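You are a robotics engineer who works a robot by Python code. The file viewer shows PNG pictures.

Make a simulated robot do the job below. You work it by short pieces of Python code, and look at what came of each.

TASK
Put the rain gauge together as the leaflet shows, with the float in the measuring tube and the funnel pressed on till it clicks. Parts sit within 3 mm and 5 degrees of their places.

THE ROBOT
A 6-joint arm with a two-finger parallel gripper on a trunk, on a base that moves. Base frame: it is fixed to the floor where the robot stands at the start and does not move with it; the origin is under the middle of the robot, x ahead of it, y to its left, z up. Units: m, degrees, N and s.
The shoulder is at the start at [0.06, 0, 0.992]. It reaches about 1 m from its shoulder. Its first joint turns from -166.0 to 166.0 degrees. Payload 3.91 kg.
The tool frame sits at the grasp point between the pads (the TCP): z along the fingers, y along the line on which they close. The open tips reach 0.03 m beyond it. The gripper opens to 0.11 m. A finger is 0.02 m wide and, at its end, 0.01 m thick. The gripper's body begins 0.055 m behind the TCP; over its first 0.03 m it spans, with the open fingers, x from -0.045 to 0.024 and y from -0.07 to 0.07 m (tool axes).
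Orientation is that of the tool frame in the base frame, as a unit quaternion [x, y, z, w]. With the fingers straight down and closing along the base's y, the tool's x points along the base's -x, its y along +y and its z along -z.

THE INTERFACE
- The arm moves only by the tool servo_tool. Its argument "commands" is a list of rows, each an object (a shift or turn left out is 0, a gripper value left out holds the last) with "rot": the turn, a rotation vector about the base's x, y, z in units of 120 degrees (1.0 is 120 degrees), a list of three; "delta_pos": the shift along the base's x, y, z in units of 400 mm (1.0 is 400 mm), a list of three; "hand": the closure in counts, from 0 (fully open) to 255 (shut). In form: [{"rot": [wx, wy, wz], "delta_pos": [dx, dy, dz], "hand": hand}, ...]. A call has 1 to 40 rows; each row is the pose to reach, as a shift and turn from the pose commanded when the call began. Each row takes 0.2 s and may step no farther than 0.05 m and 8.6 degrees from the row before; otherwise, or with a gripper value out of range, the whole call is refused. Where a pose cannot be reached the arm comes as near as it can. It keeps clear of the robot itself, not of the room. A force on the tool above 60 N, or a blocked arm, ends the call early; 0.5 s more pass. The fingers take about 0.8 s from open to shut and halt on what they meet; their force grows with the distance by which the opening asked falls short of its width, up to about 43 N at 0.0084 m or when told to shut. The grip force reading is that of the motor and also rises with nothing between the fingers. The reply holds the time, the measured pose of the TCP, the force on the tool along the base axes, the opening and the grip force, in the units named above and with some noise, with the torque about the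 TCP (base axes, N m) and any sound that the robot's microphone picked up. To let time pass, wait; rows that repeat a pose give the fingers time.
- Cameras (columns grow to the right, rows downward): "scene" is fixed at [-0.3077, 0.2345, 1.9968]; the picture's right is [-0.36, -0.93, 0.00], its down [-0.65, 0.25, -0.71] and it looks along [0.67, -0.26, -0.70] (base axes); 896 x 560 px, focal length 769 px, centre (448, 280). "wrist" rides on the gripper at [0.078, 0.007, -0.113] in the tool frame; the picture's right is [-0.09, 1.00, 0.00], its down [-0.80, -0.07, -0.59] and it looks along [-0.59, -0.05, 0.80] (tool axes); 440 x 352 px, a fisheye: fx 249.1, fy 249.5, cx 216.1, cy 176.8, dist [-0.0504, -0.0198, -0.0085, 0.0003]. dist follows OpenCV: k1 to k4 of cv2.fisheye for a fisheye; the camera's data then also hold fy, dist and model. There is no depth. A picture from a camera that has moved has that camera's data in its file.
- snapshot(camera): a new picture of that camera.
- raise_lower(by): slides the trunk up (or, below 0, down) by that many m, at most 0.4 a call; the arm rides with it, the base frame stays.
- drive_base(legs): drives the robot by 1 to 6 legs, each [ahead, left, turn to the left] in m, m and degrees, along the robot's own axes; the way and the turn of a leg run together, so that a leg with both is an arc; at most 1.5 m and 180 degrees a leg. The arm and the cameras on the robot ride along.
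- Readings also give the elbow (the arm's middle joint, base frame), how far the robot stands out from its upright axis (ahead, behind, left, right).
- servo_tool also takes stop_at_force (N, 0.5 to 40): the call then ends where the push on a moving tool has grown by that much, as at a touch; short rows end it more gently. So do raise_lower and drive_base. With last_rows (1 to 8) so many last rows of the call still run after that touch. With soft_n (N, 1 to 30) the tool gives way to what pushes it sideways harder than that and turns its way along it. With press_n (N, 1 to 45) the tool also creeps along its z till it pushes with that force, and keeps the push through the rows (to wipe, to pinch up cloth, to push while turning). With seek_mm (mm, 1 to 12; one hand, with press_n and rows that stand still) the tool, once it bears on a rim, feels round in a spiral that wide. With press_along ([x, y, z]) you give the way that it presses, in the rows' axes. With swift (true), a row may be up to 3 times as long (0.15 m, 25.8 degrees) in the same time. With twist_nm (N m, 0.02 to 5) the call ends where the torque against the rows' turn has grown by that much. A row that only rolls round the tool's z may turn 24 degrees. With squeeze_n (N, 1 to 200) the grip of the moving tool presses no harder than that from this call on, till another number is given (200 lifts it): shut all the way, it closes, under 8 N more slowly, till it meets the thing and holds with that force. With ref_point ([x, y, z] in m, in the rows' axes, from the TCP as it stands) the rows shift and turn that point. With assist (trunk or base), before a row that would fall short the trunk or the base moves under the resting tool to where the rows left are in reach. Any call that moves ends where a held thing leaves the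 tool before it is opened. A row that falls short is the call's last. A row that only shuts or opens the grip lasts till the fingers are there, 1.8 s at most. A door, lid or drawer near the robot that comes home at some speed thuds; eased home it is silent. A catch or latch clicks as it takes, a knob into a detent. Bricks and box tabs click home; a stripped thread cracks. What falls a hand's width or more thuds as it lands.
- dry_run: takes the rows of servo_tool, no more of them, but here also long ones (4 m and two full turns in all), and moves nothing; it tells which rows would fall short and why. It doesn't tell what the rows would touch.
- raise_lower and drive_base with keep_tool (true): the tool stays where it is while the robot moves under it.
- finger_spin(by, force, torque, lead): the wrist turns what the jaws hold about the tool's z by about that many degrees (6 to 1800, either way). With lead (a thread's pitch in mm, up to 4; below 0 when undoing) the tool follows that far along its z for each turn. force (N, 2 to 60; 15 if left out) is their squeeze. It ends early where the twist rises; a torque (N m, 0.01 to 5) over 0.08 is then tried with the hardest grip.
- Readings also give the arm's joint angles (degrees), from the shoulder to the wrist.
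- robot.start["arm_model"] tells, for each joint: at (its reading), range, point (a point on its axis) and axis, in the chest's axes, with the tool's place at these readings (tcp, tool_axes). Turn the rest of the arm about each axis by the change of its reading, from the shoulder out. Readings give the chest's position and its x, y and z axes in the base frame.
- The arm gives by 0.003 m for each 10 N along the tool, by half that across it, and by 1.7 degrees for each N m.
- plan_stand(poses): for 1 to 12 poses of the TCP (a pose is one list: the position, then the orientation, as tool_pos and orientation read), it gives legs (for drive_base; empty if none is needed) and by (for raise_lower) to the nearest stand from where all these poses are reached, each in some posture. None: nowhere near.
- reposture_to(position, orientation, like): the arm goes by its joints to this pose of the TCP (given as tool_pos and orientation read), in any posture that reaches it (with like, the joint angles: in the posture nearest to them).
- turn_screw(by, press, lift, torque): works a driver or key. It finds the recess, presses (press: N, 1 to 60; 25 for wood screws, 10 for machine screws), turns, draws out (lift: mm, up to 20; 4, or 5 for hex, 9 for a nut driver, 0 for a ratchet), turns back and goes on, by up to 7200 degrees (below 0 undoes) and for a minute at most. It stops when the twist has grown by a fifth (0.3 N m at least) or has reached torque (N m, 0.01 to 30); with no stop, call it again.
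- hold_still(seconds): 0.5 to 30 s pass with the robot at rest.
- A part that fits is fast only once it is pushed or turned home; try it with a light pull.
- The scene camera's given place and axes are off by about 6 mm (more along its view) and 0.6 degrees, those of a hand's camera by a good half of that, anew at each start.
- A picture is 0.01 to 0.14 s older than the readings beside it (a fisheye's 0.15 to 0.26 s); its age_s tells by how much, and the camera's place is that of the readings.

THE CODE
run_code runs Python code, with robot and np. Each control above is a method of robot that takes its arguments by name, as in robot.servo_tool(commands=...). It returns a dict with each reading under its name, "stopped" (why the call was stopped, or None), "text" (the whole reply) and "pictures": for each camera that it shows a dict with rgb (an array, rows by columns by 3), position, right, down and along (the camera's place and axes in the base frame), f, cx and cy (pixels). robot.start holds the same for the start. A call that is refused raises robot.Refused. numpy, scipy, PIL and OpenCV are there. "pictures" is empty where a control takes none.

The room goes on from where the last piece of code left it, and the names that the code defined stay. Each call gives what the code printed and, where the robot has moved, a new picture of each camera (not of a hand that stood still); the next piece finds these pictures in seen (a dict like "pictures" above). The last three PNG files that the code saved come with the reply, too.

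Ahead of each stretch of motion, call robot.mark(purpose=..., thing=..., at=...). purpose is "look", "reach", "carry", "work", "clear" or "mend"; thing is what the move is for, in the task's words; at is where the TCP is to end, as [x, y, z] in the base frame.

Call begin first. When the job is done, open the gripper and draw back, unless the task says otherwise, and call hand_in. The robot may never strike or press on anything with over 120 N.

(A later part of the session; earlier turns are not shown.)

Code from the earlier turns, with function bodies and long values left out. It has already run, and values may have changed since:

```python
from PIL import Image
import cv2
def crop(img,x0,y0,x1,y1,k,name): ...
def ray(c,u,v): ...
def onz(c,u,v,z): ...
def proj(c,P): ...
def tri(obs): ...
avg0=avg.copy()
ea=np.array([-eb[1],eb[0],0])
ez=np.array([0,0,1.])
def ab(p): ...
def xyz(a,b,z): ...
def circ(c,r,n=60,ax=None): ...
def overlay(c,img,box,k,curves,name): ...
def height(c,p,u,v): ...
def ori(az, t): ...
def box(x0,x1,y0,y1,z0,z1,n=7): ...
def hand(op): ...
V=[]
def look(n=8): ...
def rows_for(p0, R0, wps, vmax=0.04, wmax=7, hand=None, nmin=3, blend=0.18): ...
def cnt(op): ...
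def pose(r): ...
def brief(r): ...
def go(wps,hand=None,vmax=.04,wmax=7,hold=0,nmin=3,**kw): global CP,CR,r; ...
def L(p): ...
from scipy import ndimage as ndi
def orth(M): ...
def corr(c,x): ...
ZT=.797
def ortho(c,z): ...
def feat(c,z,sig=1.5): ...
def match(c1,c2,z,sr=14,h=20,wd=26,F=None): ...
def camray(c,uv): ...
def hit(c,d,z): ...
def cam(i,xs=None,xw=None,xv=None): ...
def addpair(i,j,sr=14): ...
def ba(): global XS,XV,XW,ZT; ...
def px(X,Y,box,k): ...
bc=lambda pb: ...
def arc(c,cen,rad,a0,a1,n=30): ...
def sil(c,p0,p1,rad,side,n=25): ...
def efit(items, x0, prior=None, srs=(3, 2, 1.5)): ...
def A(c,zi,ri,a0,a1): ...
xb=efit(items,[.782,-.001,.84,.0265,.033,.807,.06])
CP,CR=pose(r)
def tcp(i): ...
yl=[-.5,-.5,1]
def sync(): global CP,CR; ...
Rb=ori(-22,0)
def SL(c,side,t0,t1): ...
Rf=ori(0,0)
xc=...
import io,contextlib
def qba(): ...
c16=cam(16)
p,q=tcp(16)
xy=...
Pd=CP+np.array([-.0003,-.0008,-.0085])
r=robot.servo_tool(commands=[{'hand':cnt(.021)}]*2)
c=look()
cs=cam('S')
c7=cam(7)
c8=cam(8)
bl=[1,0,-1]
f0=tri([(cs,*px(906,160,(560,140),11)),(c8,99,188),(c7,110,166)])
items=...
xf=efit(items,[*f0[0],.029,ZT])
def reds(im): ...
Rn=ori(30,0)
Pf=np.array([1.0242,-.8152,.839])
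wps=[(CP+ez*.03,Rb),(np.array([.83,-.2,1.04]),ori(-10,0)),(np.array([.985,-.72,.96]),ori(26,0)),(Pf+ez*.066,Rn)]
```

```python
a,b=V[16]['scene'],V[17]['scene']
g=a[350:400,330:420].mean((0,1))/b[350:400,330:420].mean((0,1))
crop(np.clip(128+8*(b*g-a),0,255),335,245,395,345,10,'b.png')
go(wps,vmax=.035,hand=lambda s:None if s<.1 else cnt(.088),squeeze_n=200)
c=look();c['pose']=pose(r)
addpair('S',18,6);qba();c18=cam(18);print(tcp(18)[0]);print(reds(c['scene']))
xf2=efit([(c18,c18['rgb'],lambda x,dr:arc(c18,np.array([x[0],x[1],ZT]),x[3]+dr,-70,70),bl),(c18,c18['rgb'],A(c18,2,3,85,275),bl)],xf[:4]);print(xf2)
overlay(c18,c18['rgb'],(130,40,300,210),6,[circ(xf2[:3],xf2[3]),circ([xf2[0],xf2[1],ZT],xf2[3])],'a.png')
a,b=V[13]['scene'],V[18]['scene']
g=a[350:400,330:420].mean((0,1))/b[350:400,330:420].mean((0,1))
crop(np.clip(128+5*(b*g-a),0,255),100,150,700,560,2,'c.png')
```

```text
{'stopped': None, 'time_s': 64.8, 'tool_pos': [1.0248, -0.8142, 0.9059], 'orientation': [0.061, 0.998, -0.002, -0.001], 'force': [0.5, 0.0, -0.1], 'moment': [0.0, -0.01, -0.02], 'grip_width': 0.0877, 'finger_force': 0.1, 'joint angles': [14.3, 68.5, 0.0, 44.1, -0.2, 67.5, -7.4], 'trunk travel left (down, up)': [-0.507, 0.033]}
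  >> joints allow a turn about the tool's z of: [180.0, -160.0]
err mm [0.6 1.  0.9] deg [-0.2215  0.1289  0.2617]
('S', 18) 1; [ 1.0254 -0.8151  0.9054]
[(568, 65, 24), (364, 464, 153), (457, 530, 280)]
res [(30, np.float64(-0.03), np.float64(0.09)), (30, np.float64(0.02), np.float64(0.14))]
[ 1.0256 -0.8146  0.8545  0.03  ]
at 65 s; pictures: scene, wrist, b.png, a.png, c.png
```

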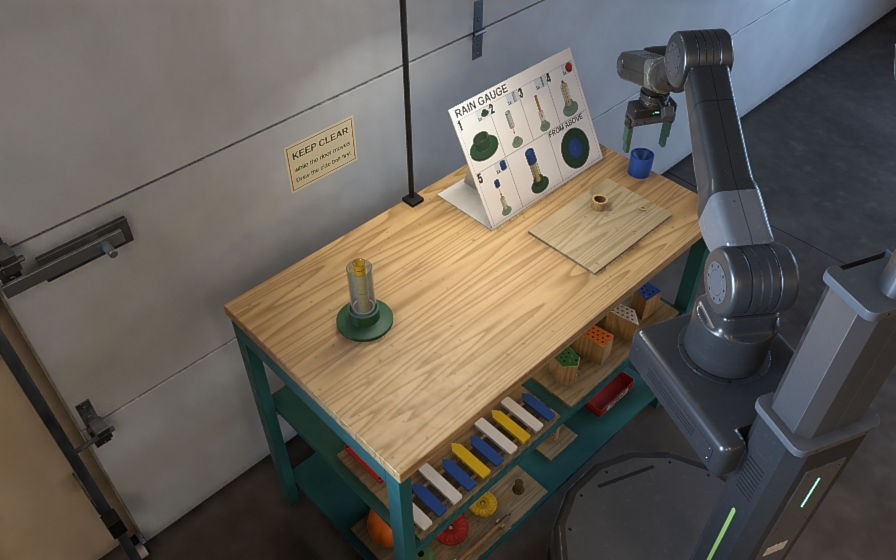

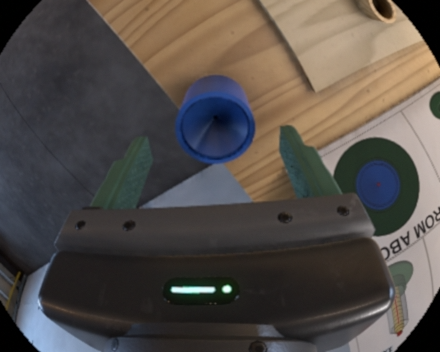

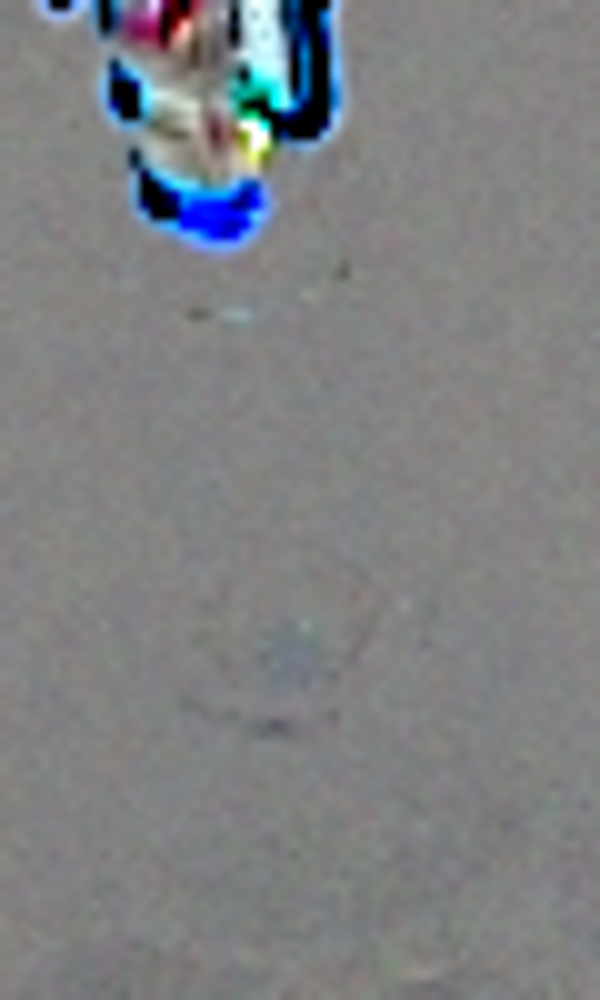

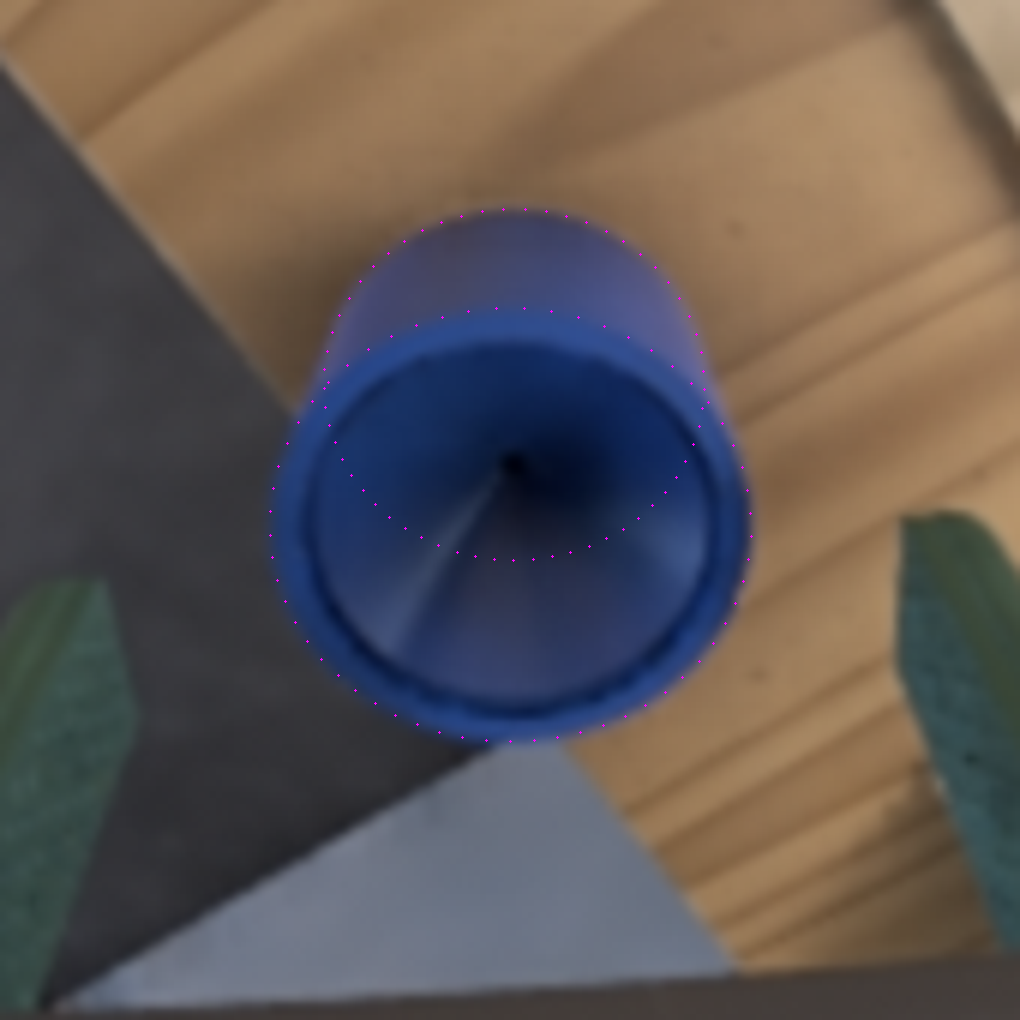

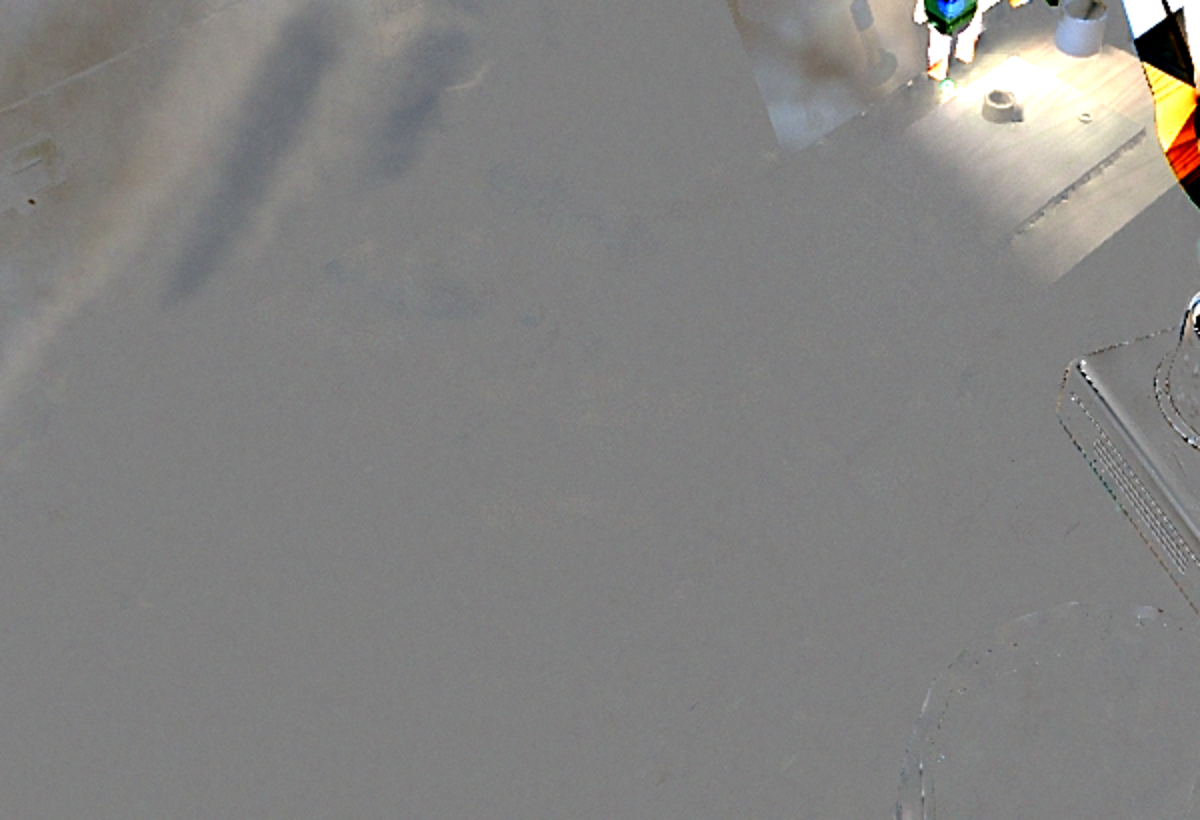

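```python
print(proj(cam('S'),np.array([.7795,-.0005,.83])),px(290,655,(335,245),10))
sync();Pf=np.array([xf2[0],xf2[1],.839])
robot.mark(purpose='reach',thing='funnel',at=L(Pf))
go([(Pf,Rn)],vmax=.025)
r=robot.servo_tool(commands=[{'hand':255}],squeeze_n=40);brief(r)
c=look();c['pose']=pose(r);c19=cam(19);print(tcp(19)[0])
overlay(c19,c19['rgb'],(130,60,300,220),6,[circ(xf2[:3],xf2[3]),circ([xf2[0],xf2[1],ZT],xf2[3])],'a.png')
```

```text
[[363.5954 311.2792]] (363.5, 310.0)
{'stopped': None, 'time_s': 66.5, 'tool_pos': [1.0247, -0.8154, 0.8401], 'orientation': [0.062, 0.998, 0.003, 0.002], 'force': [0.6, 0.3, -0.7], 'moment': [-0.01, -0.01, 0.02], 'grip_width': 0.0877, 'finger_force': 0.1, 'joint angles': [14.5, 74.0, 0.0, 43.9, 0.3, 61.8, -7.8], 'trunk travel left (down, up)': [-0.507, 0.033]}
  >> joints allow a turn about the tool's z of: [180.0, -160.0]
err mm [-0.9464 -0.7599  1.1   ] deg [ 0.3286 -0.2505  0.1473]
{'stopped': None, 'time_s': 67.7, 'tool_pos': [1.0252, -0.8149, 0.8389], 'orientation': [0.062, 0.998, 0.0, -0.001], 'force': [0.0, 1.4, -0.4], 'moment': [0.0, -0.03, 0.02], 'grip_width': 0.0574, 'finger_force': 42.9, 'joint angles': [14.5, 74.1, 0.0, 43.8, 0.0, 62.0, -7.6], 'trunk travel left (down, up)': [-0.507, 0.033]}
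  >> mean force: [0.17, 0.04, 0.13]
  >> joints allow a turn about the tool's z of: [180.0, -160.0]
[ 1.0237 -0.815   0.8392]
at 68 s; pictures: scene, wrist, a.png
```

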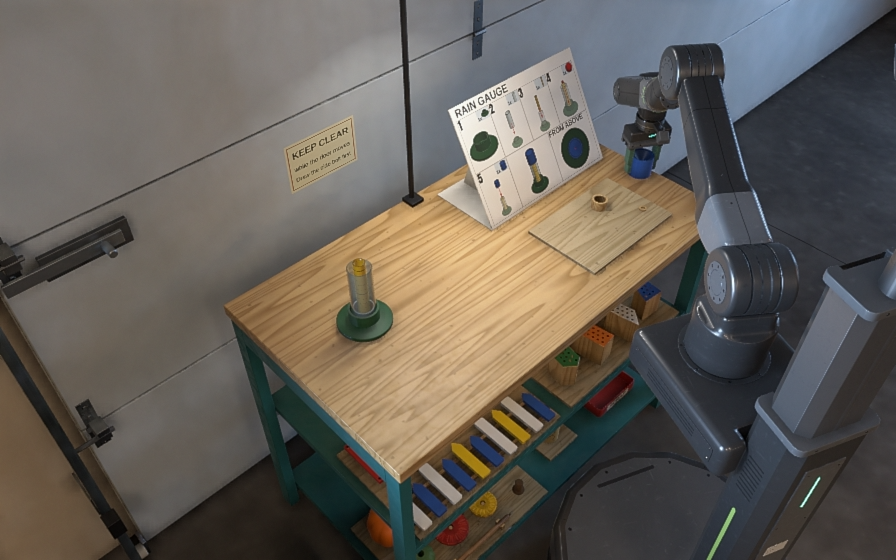

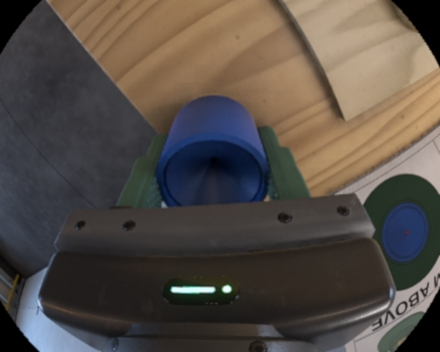

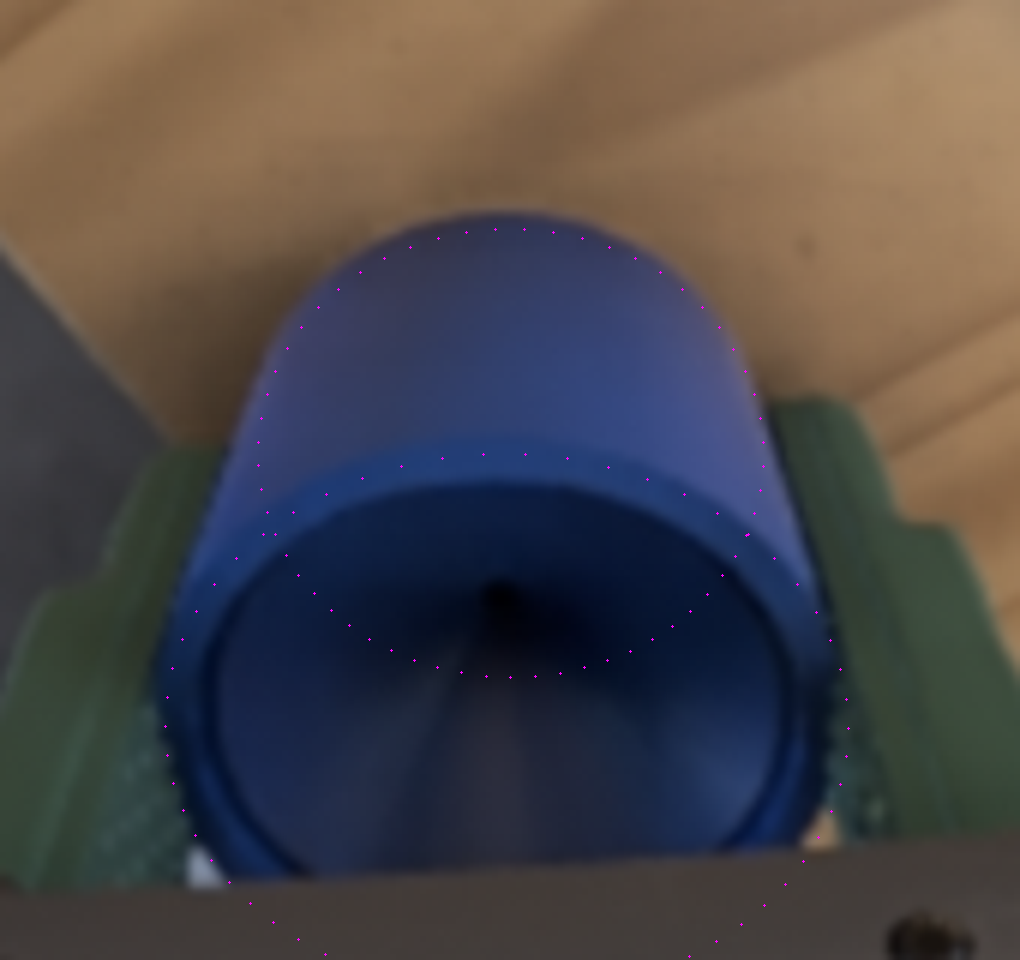

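```python
Ph=np.array([.7795,-.0003,1.022])
wps=[(CP+ez*.045-ea*.003,Rn),(np.array([.975,-.68,.965]),ori(23,0)),(np.array([.82,-.15,1.04]),ori(-13,0)),(Ph,Rb)]
robot.mark(purpose='carry',thing='funnel',at=L(Ph))
go(wps,vmax=.036,hold=2)
c=look();c['pose']=pose(r)
addpair('S',20,6);addpair(12,20,6);addpair(16,20,6);qba()
c20=cam(20);cs=cam('S');c12=cam(12);c16=cam(16);c6=cam(6);p,q=tcp(20);print(p,p+q.apply([0,0,.04]),q.apply([0,0,1]))
xc=efit([(c12,c12['rgb'],A(c12,2,3,60,300),bl),(c6,c6['rgb'],A(c6,2,3,-180,180),bl),(c16,c16['rgb'],A(c16,2,3,-95,95),bl),(cs,V[7]['scene'],A(cs,2,3,95,265),[1,0,0])],xc);print('clear top',xc)
wi=c20['rgb'];sc=c20['scene']
xn=efit([(c20,wi,A(c20,2,3,-60,60),[0,1,-1]),(c20,wi,lambda x,dr:arc(c20,x[:3]+ez*.055,x[4]+dr,-100,100),[0,0,1]),(cs,sc,A(cs,2,3,-20,75),bl)],[p[0],p[1],p[2]-.04,.0298,.026],prior=[.01,.01,.001,.0002,.001]);print('funnel bottom',xn)
cu=[circ(xn[:3],xn[3]),circ(xn[:3]+ez*.055,xn[3]),circ(xc[:3],xc[3])]
overlay(c20,wi,(130,30,300,220),6,cu,'a.png');overlay(cs,sc,(325,215,395,305),13,cu,'b.png')
```

```text
{'stopped': None, 'time_s': 74.8, 'tool_pos': [0.779, 0.0008, 1.0204], 'orientation': [-0.379, 0.925, 0.002, 0.0], 'force': [0.1, -0.8, -0.1], 'moment': [-0.03, -0.02, -0.01], 'grip_width': 0.0574, 'finger_force': 43.1, 'joint angles': [-59.9, 61.9, 0.0, 38.1, 0.1, 79.8, 15.1], 'trunk travel left (down, up)': [-0.507, 0.033]}
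  >> mean force: [0.02, -0.21, -0.21]
  >> joints allow a turn about the tool's z of: [150.0, -180.0]
err mm [-0.5  1.1 -1.6] deg [ 0.212   0.0873 -0.1822]
('S', 20) 160; (12, 20) 163; (16, 20) 156; [0.778  0.0019 1.0211] [0.778  0.0021 0.9811] [-0.0003  0.0044 -1.    ]
res [(30, np.float64(0.06), np.float64(0.27)), (30, np.float64(-0.06), np.float64(0.26)), (30, np.float64(0.07), np.float64(0.35)), (30, np.float64(-0.01), np.float64(0.16))]
clear top [ 0.7799 -0.0006  0.9551  0.0261]
res [(29, np.float64(-0.02), np.float64(0.32)), (30, np.float64(0.0), np.float64(0.5)), (30, np.float64(-0.05), np.float64(0.12))]
funnel bottom [0.7778 0.0017 0.9813 0.0298 0.0258]
at 75 s; pictures: scene, wrist, a.png, b.png
```

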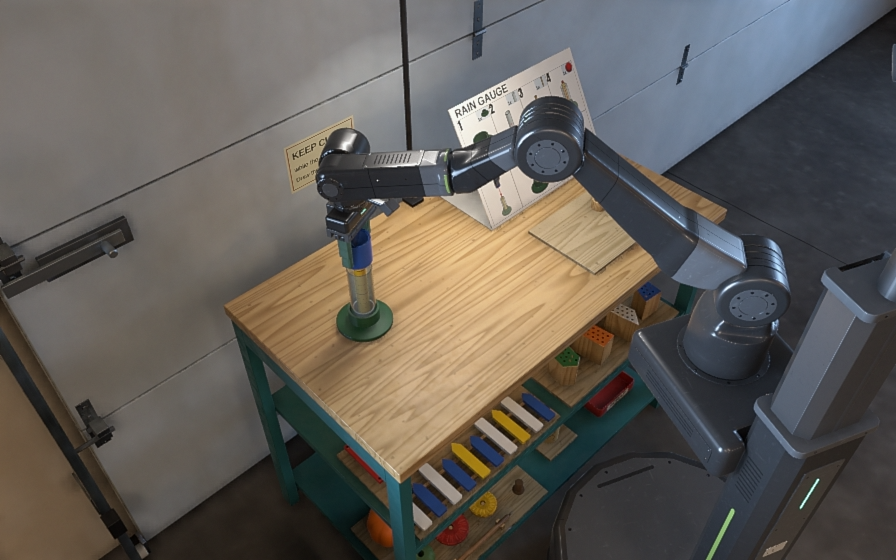

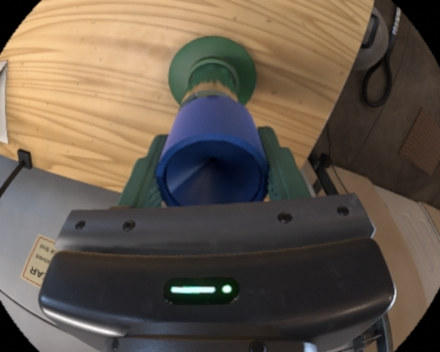

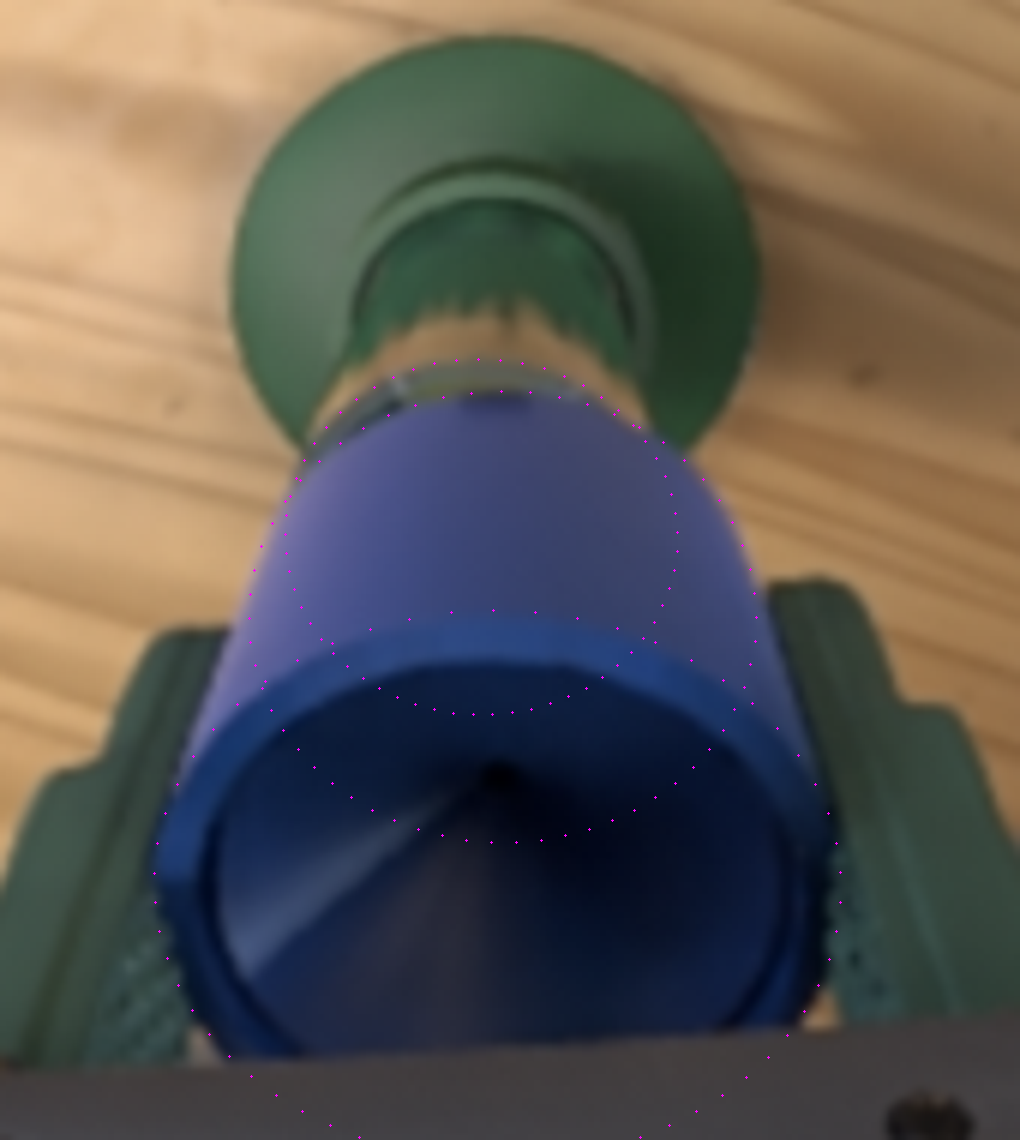

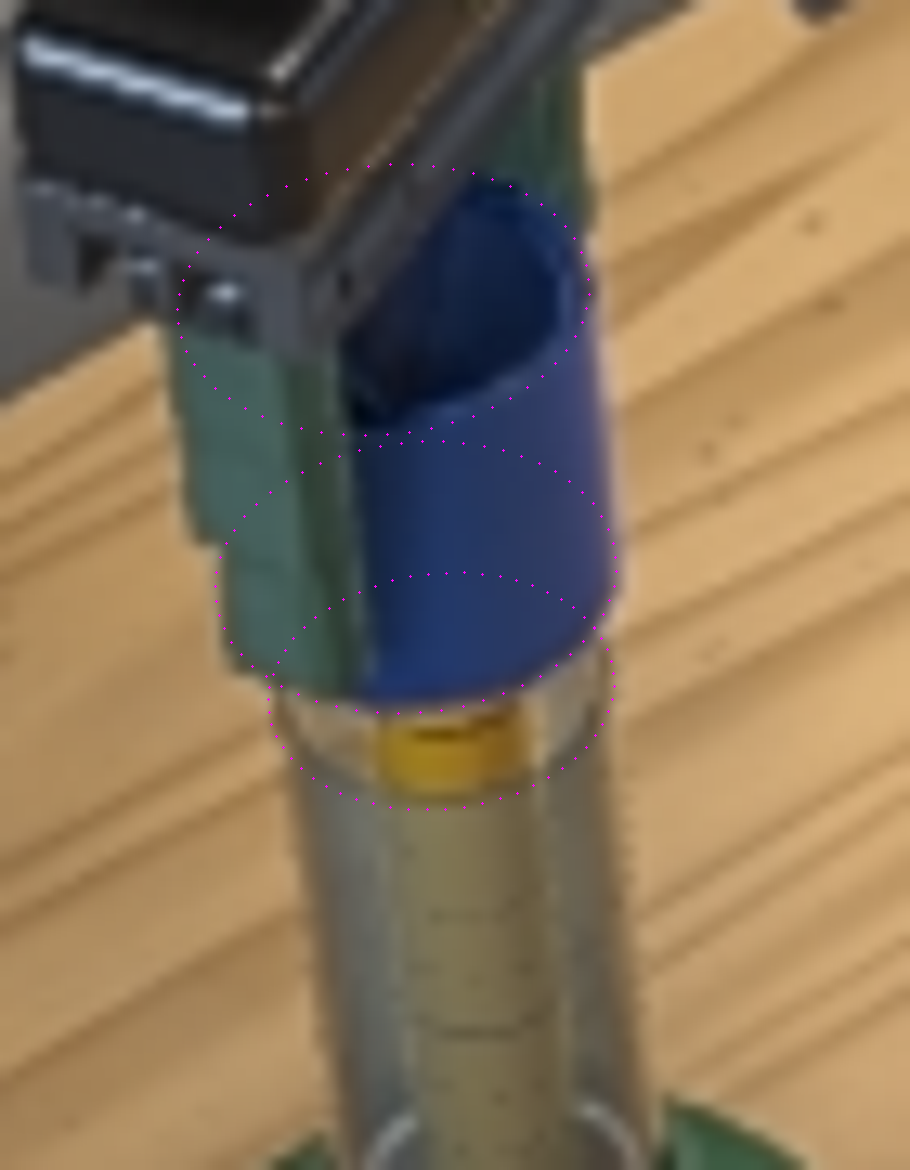

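```python
P1=CP+np.array([.0021,-.0022,-.0225])
robot.mark(purpose='carry',thing='funnel',at=L(P1))
go([(P1,Rb)],vmax=.015)
c=look();c['pose']=pose(r)
addpair('S',21,6);addpair(20,21,6);addpair(16,21,6);qba()
def funfit(i):
    c=cam(i);cs=cam('S');p,q=tcp(i);wi=c['rgb'];sc=c['scene'];print(p,p+q.apply([0,0,.04]),q.apply([0,0,1]))
    xn=efit([(c,wi,A(c,2,3,-60,60),[0,1,-1]),(c,wi,lambda x,dr:arc(c,x[:3]+ez*.0555,x[4]+dr,-100,100),[0,0,1]),(cs,sc,A(cs,2,3,-20,75),bl)],[p[0],p[1],p[2]-.04,.0298,.026],prior=[.01,.01,.001,.0002,.001]);print('funnel bottom',xn)
    cu=[circ(xn[:3],xn[3]),circ(xn[:3]+ez*.0555,xn[3]),circ(xc[:3],xc[3]),circ([xb[0],xb[1],xb[5]],xb[6])]
    overlay(c,wi,(130,30,300,220),6,cu,'a.png');overlay(cs,sc,(325,215,400,345),9,cu,'b.png');return xn
cs=cam('S');c12=cam(12);c16=cam(16);c6=cam(6);c20=cam(20)
xc=efit([(c12,c12['rgb'],A(c12,2,3,60,300),bl),(c6,c6['rgb'],A(c6,2,3,-180,180),bl),(c16,c16['rgb'],A(c16,2,3,-95,95),bl),(cs,V[7]['scene'],A(cs,2,3,95,265),[1,0,0])],xc);print('clear top',xc)
xn=funfit(21);print((xc[:3]-xn[:3])*1000)
```

```text
{'stopped': None, 'time_s': 76.1, 'tool_pos': [0.7818, -0.0019, 0.9989], 'orientation': [-0.379, 0.925, 0.002, 0.0], 'force': [-0.2, 0.6, 0.4], 'moment': [0.01, -0.02, 0.01], 'grip_width': 0.0574, 'finger_force': 42.7, 'joint angles': [-59.6, 62.9, 0.0, 39.6, 0.1, 77.3, 14.8], 'trunk travel left (down, up)': [-0.507, 0.033]}
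  >> joints allow a turn about the tool's z of: [150.0, -180.0]
err mm [ 0.2  0.6 -0.6] deg [ 0.212   0.0873 -0.1822]
('S', 21) 137; (20, 21) 144; (16, 21) 142; res [(30, np.float64(0.06), np.float64(0.27)), (30, np.float64(-0.09), np.float64(0.25)), (30, np.float64(0.09), np.float64(0.32)), (30, np.float64(-0.03), np.float64(0.15))]
clear top [ 0.7801 -0.0004  0.9548  0.0261]
[ 0.781  -0.0019  0.9994] [ 0.781  -0.0019  0.9594] [-0.0001  0.0003 -1.    ]
res [(30, np.float64(-0.0), np.float64(0.13)), (30, np.float64(0.01), np.float64(0.51)), (30, np.float64(-0.01), np.float64(0.08))]
funnel bottom [ 0.7807 -0.0021  0.9591  0.0298  0.0258]
[-0.6728  1.733  -4.2887]
at 76 s; pictures: scene, wrist, a.png, b.png
```

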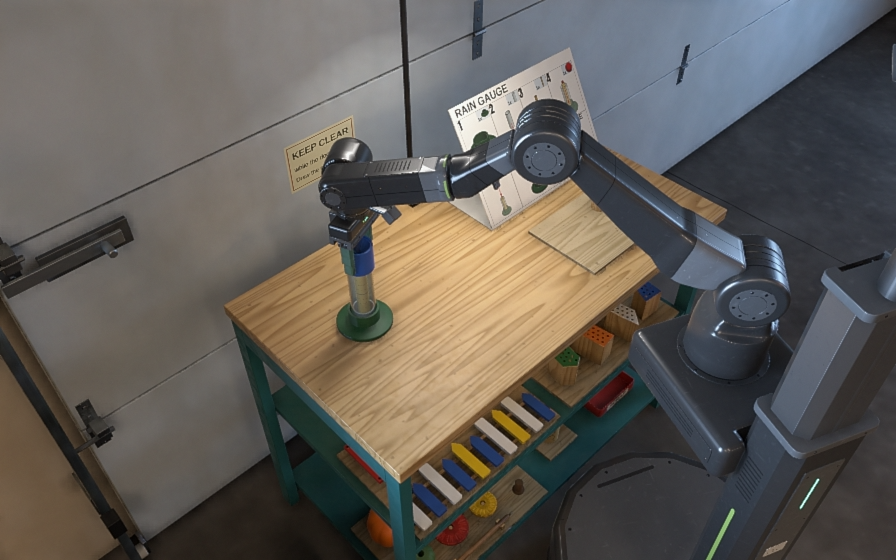

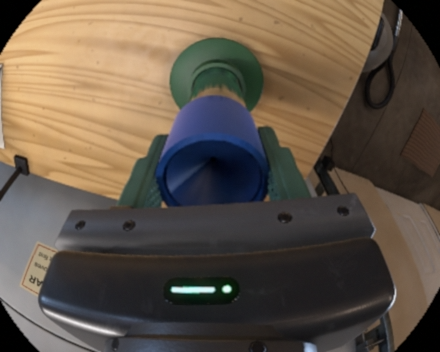

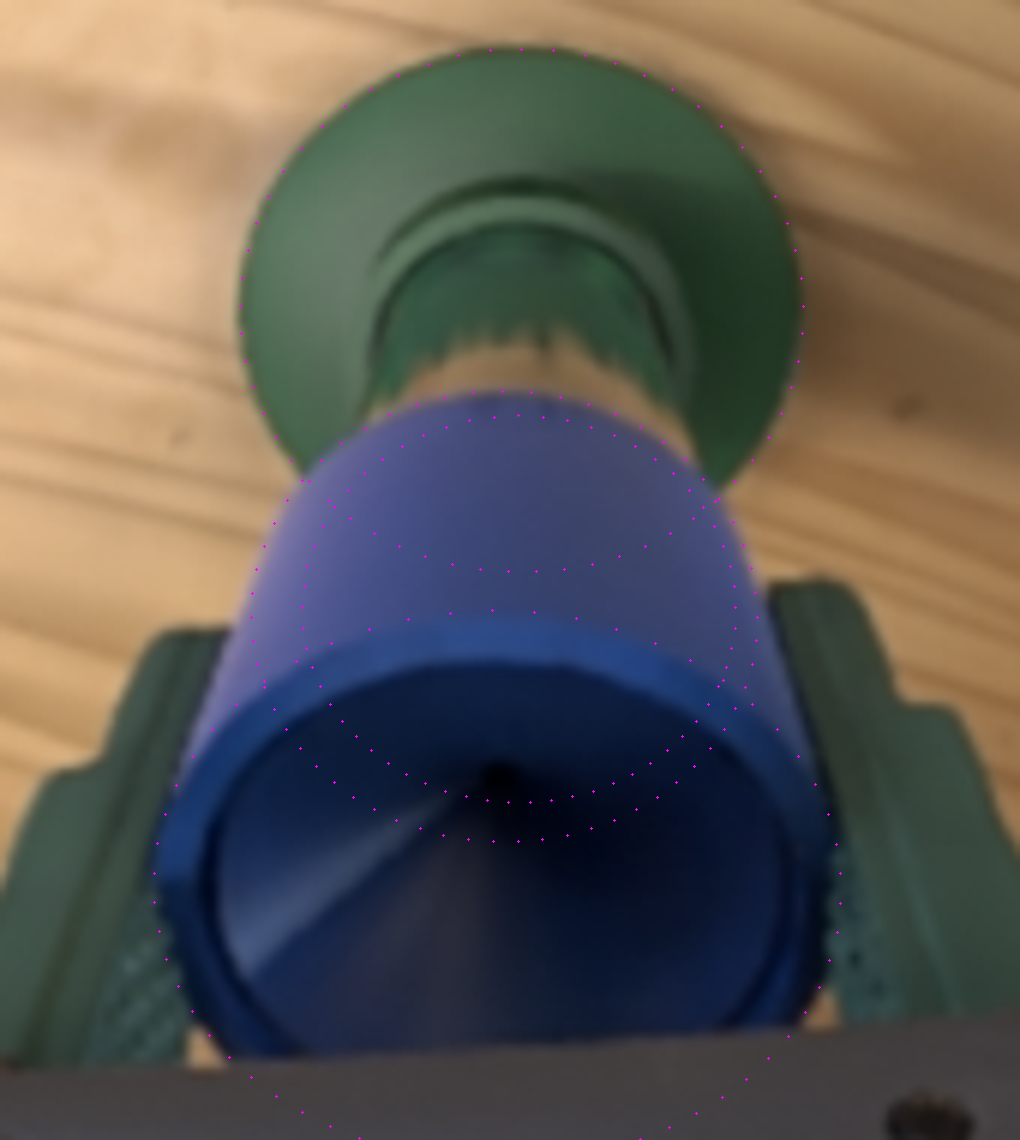

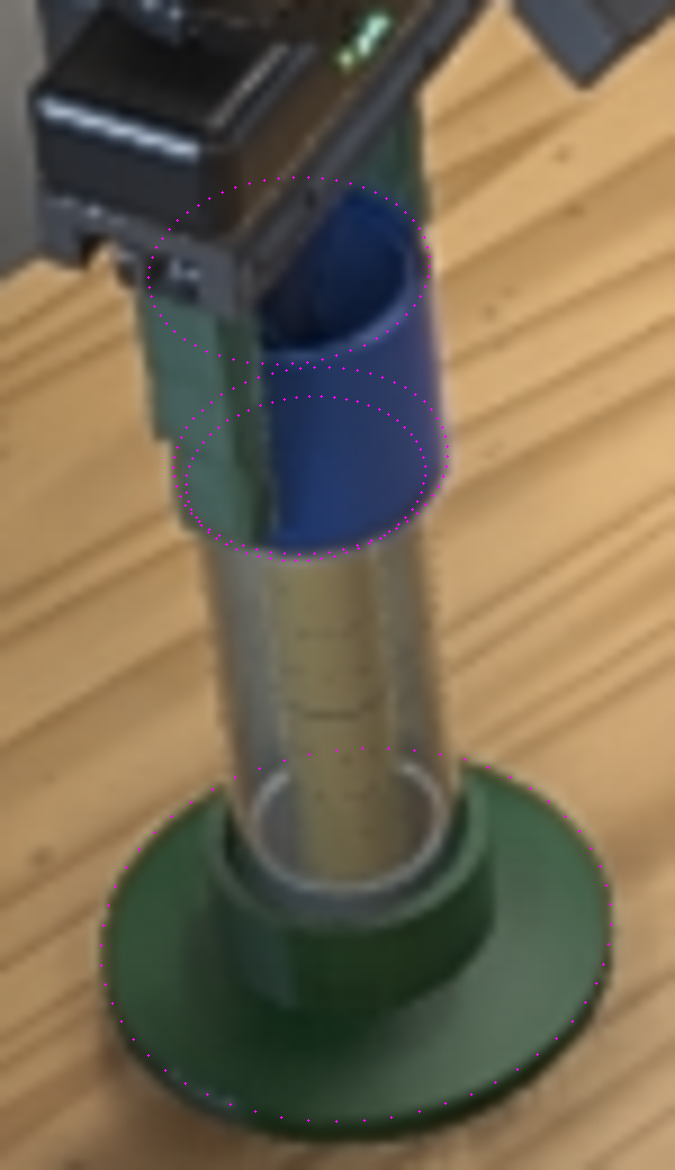

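```python
P1=CP+np.array([-.0005,.0012,-.0015])
robot.mark(purpose='work',thing='funnel',at=L(P1-ez*.014))
go([(P1,Rb),(P1-ez*.02,Rb)],vmax=.0025,stop_at_force=6)
c=look();c['pose']=pose(r)
addpair('S',22,6);addpair(21,22,6);qba()
xn=funfit(22);print((xc[:3]-xn[:3])*1000)
```

```text
{'stopped': "stopped in row 10: the force on the tool changed by as much as was asked; the commanded pose now lies on the row's line, as far along as the tool got", 'time_s': 78.6, 'tool_pos': [0.7807, -0.0004, 0.9884], 'orientation': [-0.379, 0.925, 0.001, -0.001], 'force': [-0.7, 0.3, -0.1], 'moment': [-0.03, 0.04, -0.02], 'grip_width': 0.0574, 'finger_force': 42.3, 'joint angles': [-59.7, 63.7, 0.0, 39.7, 0.1, 76.4, 14.8], 'trunk travel left (down, up)': [-0.508, 0.032]}
  >> joints allow a turn about the tool's z of: [150.0, -180.0]
  >> heard: snap
  >> stopped in row 10: the force on the tool changed by as much as was asked; the commanded pose now lies on the row's line, as far along as the tool got
err mm [-0.4  0.9 10.4] deg [ 0.0624  0.1496 -0.1822]
('S', 22) 135; (21, 22) 141; [ 0.7813 -0.0009  0.988 ] [ 0.7812 -0.0008  0.948 ] [-0.0019  0.002  -1.    ]
res [(30, np.float64(-0.01), np.float64(0.15)), (30, np.float64(0.04), np.float64(0.5)), (30, np.float64(0.0), np.float64(0.09))]
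funnel bottom [ 0.781  -0.001   0.9478  0.0298  0.0258]
[-0.9386  0.6353  7.0289]
at 79 s; pictures: scene, wrist, a.png, b.png
```

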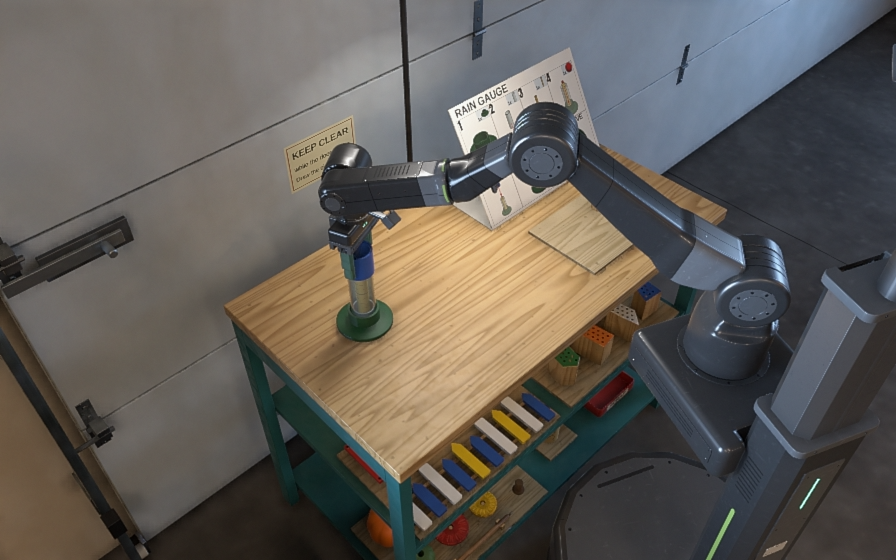

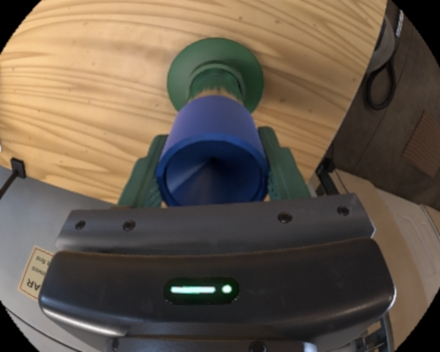

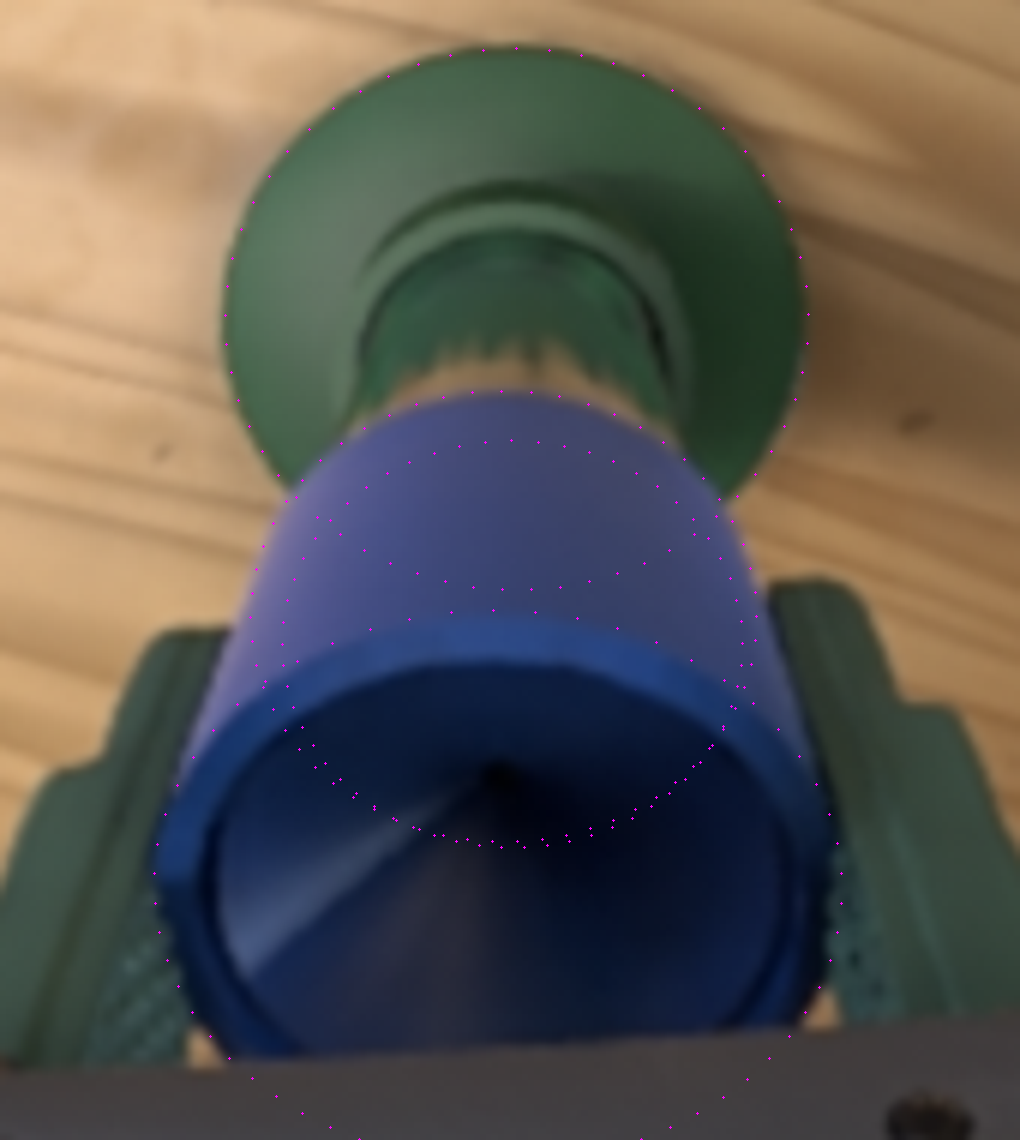

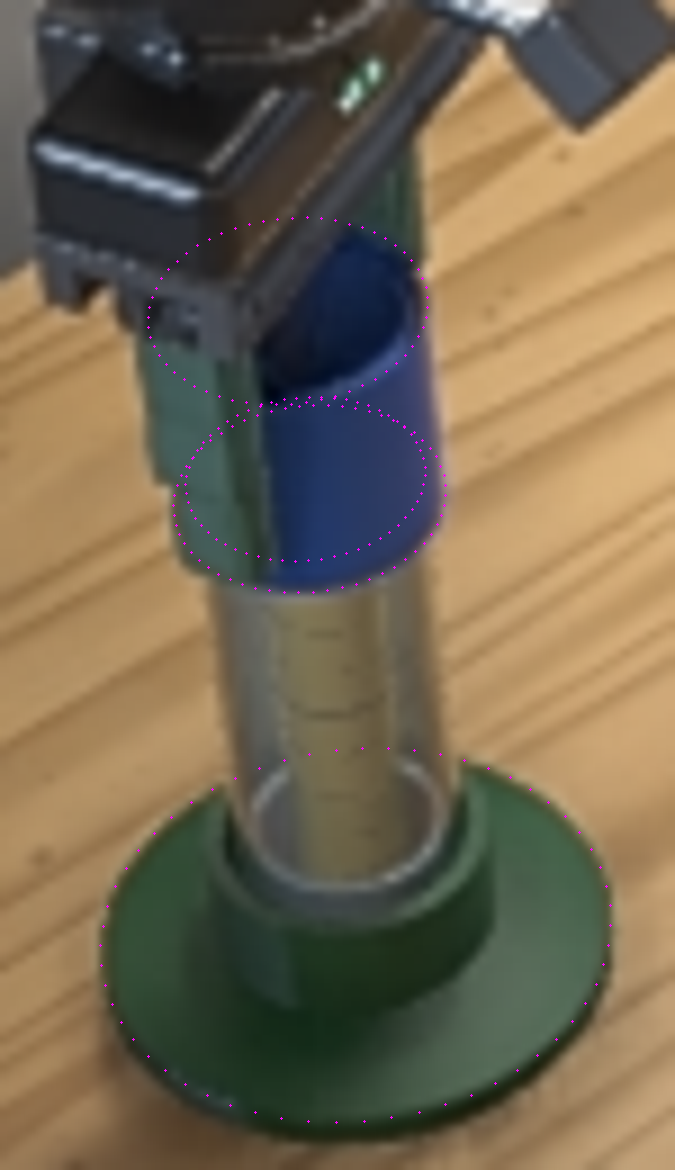

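```python
robot.mark(purpose='work',thing='funnel',at=L(CP))
r=robot.servo_tool(commands=[{}]*6,press_n=15);brief(r)
c=look();c['pose']=pose(r)
addpair('S',23,6);addpair(22,23,6);qba()
xn=funfit(23);print((xc[:3]-xn[:3])*1000)
# leaflet, rectified
cs=cam('S');BL=onz(cs,491.2,229.5,ZT+.002);BR=onz(cs,602,157.3,ZT+.002);e1=(BR-BL)/np.linalg.norm(BR-BL);e2=np.array([-e1[1],e1[0],0])*.5+ez*.866
uu,vv=np.meshgrid(np.arange(.15,.28,.0003),np.arange(.15,0,-.0003))
P=(BL+uu[...,None]*e1+vv[...,None]*e2).reshape(-1,3)
out=[]
for cc,im in [(cs,V[18]['scene']),(cam(7),V[7]['rgb'])]:
    q=proj(cc,P).reshape(uu.shape+(2,)).astype(np.float32);out.append(cv2.remap(im.astype(np.float32),q[...,0],q[...,1],cv2.INTER_CUBIC))
o=np.clip(np.hstack(out),0,255).astype(np.uint8);Image.fromarray(o).resize((o.shape[1]*2,o.shape[0]*2),Image.BICUBIC).save('c.png')
```

```text
{'stopped': None, 'time_s': 80.1, 'tool_pos': [0.7797, -0.0007, 0.9895], 'orientation': [-0.38, 0.925, 0.0, 0.002], 'force': [0.3, -0.1, 13.7], 'moment': [-0.12, 0.05, 0.0], 'grip_width': 0.0574, 'finger_force': 42.8, 'joint angles': [-59.8, 63.8, 0.0, 39.7, -0.1, 76.2, 15.0], 'trunk travel left (down, up)': [-0.508, 0.032]}
  >> mean force: [-0.37, -0.28, 12.63]
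  >> joints allow a turn about the tool's z of: [150.0, -180.0]
('S', 23) 125; (22, 23) 135; [ 0.7805 -0.0006  0.9878] [ 0.7806 -0.0005  0.9478] [ 0.0018  0.0018 -1.    ]
res [(30, np.float64(0.01), np.float64(0.13)), (30, np.float64(0.09), np.float64(0.52)), (30, np.float64(0.05), np.float64(0.1))]
funnel bottom [ 0.7802 -0.0007  0.9478  0.0298  0.0259]
[-0.1266  0.3651  7.0503]
at 80 s; pictures: scene, wrist, a.png, b.png, c.png
```

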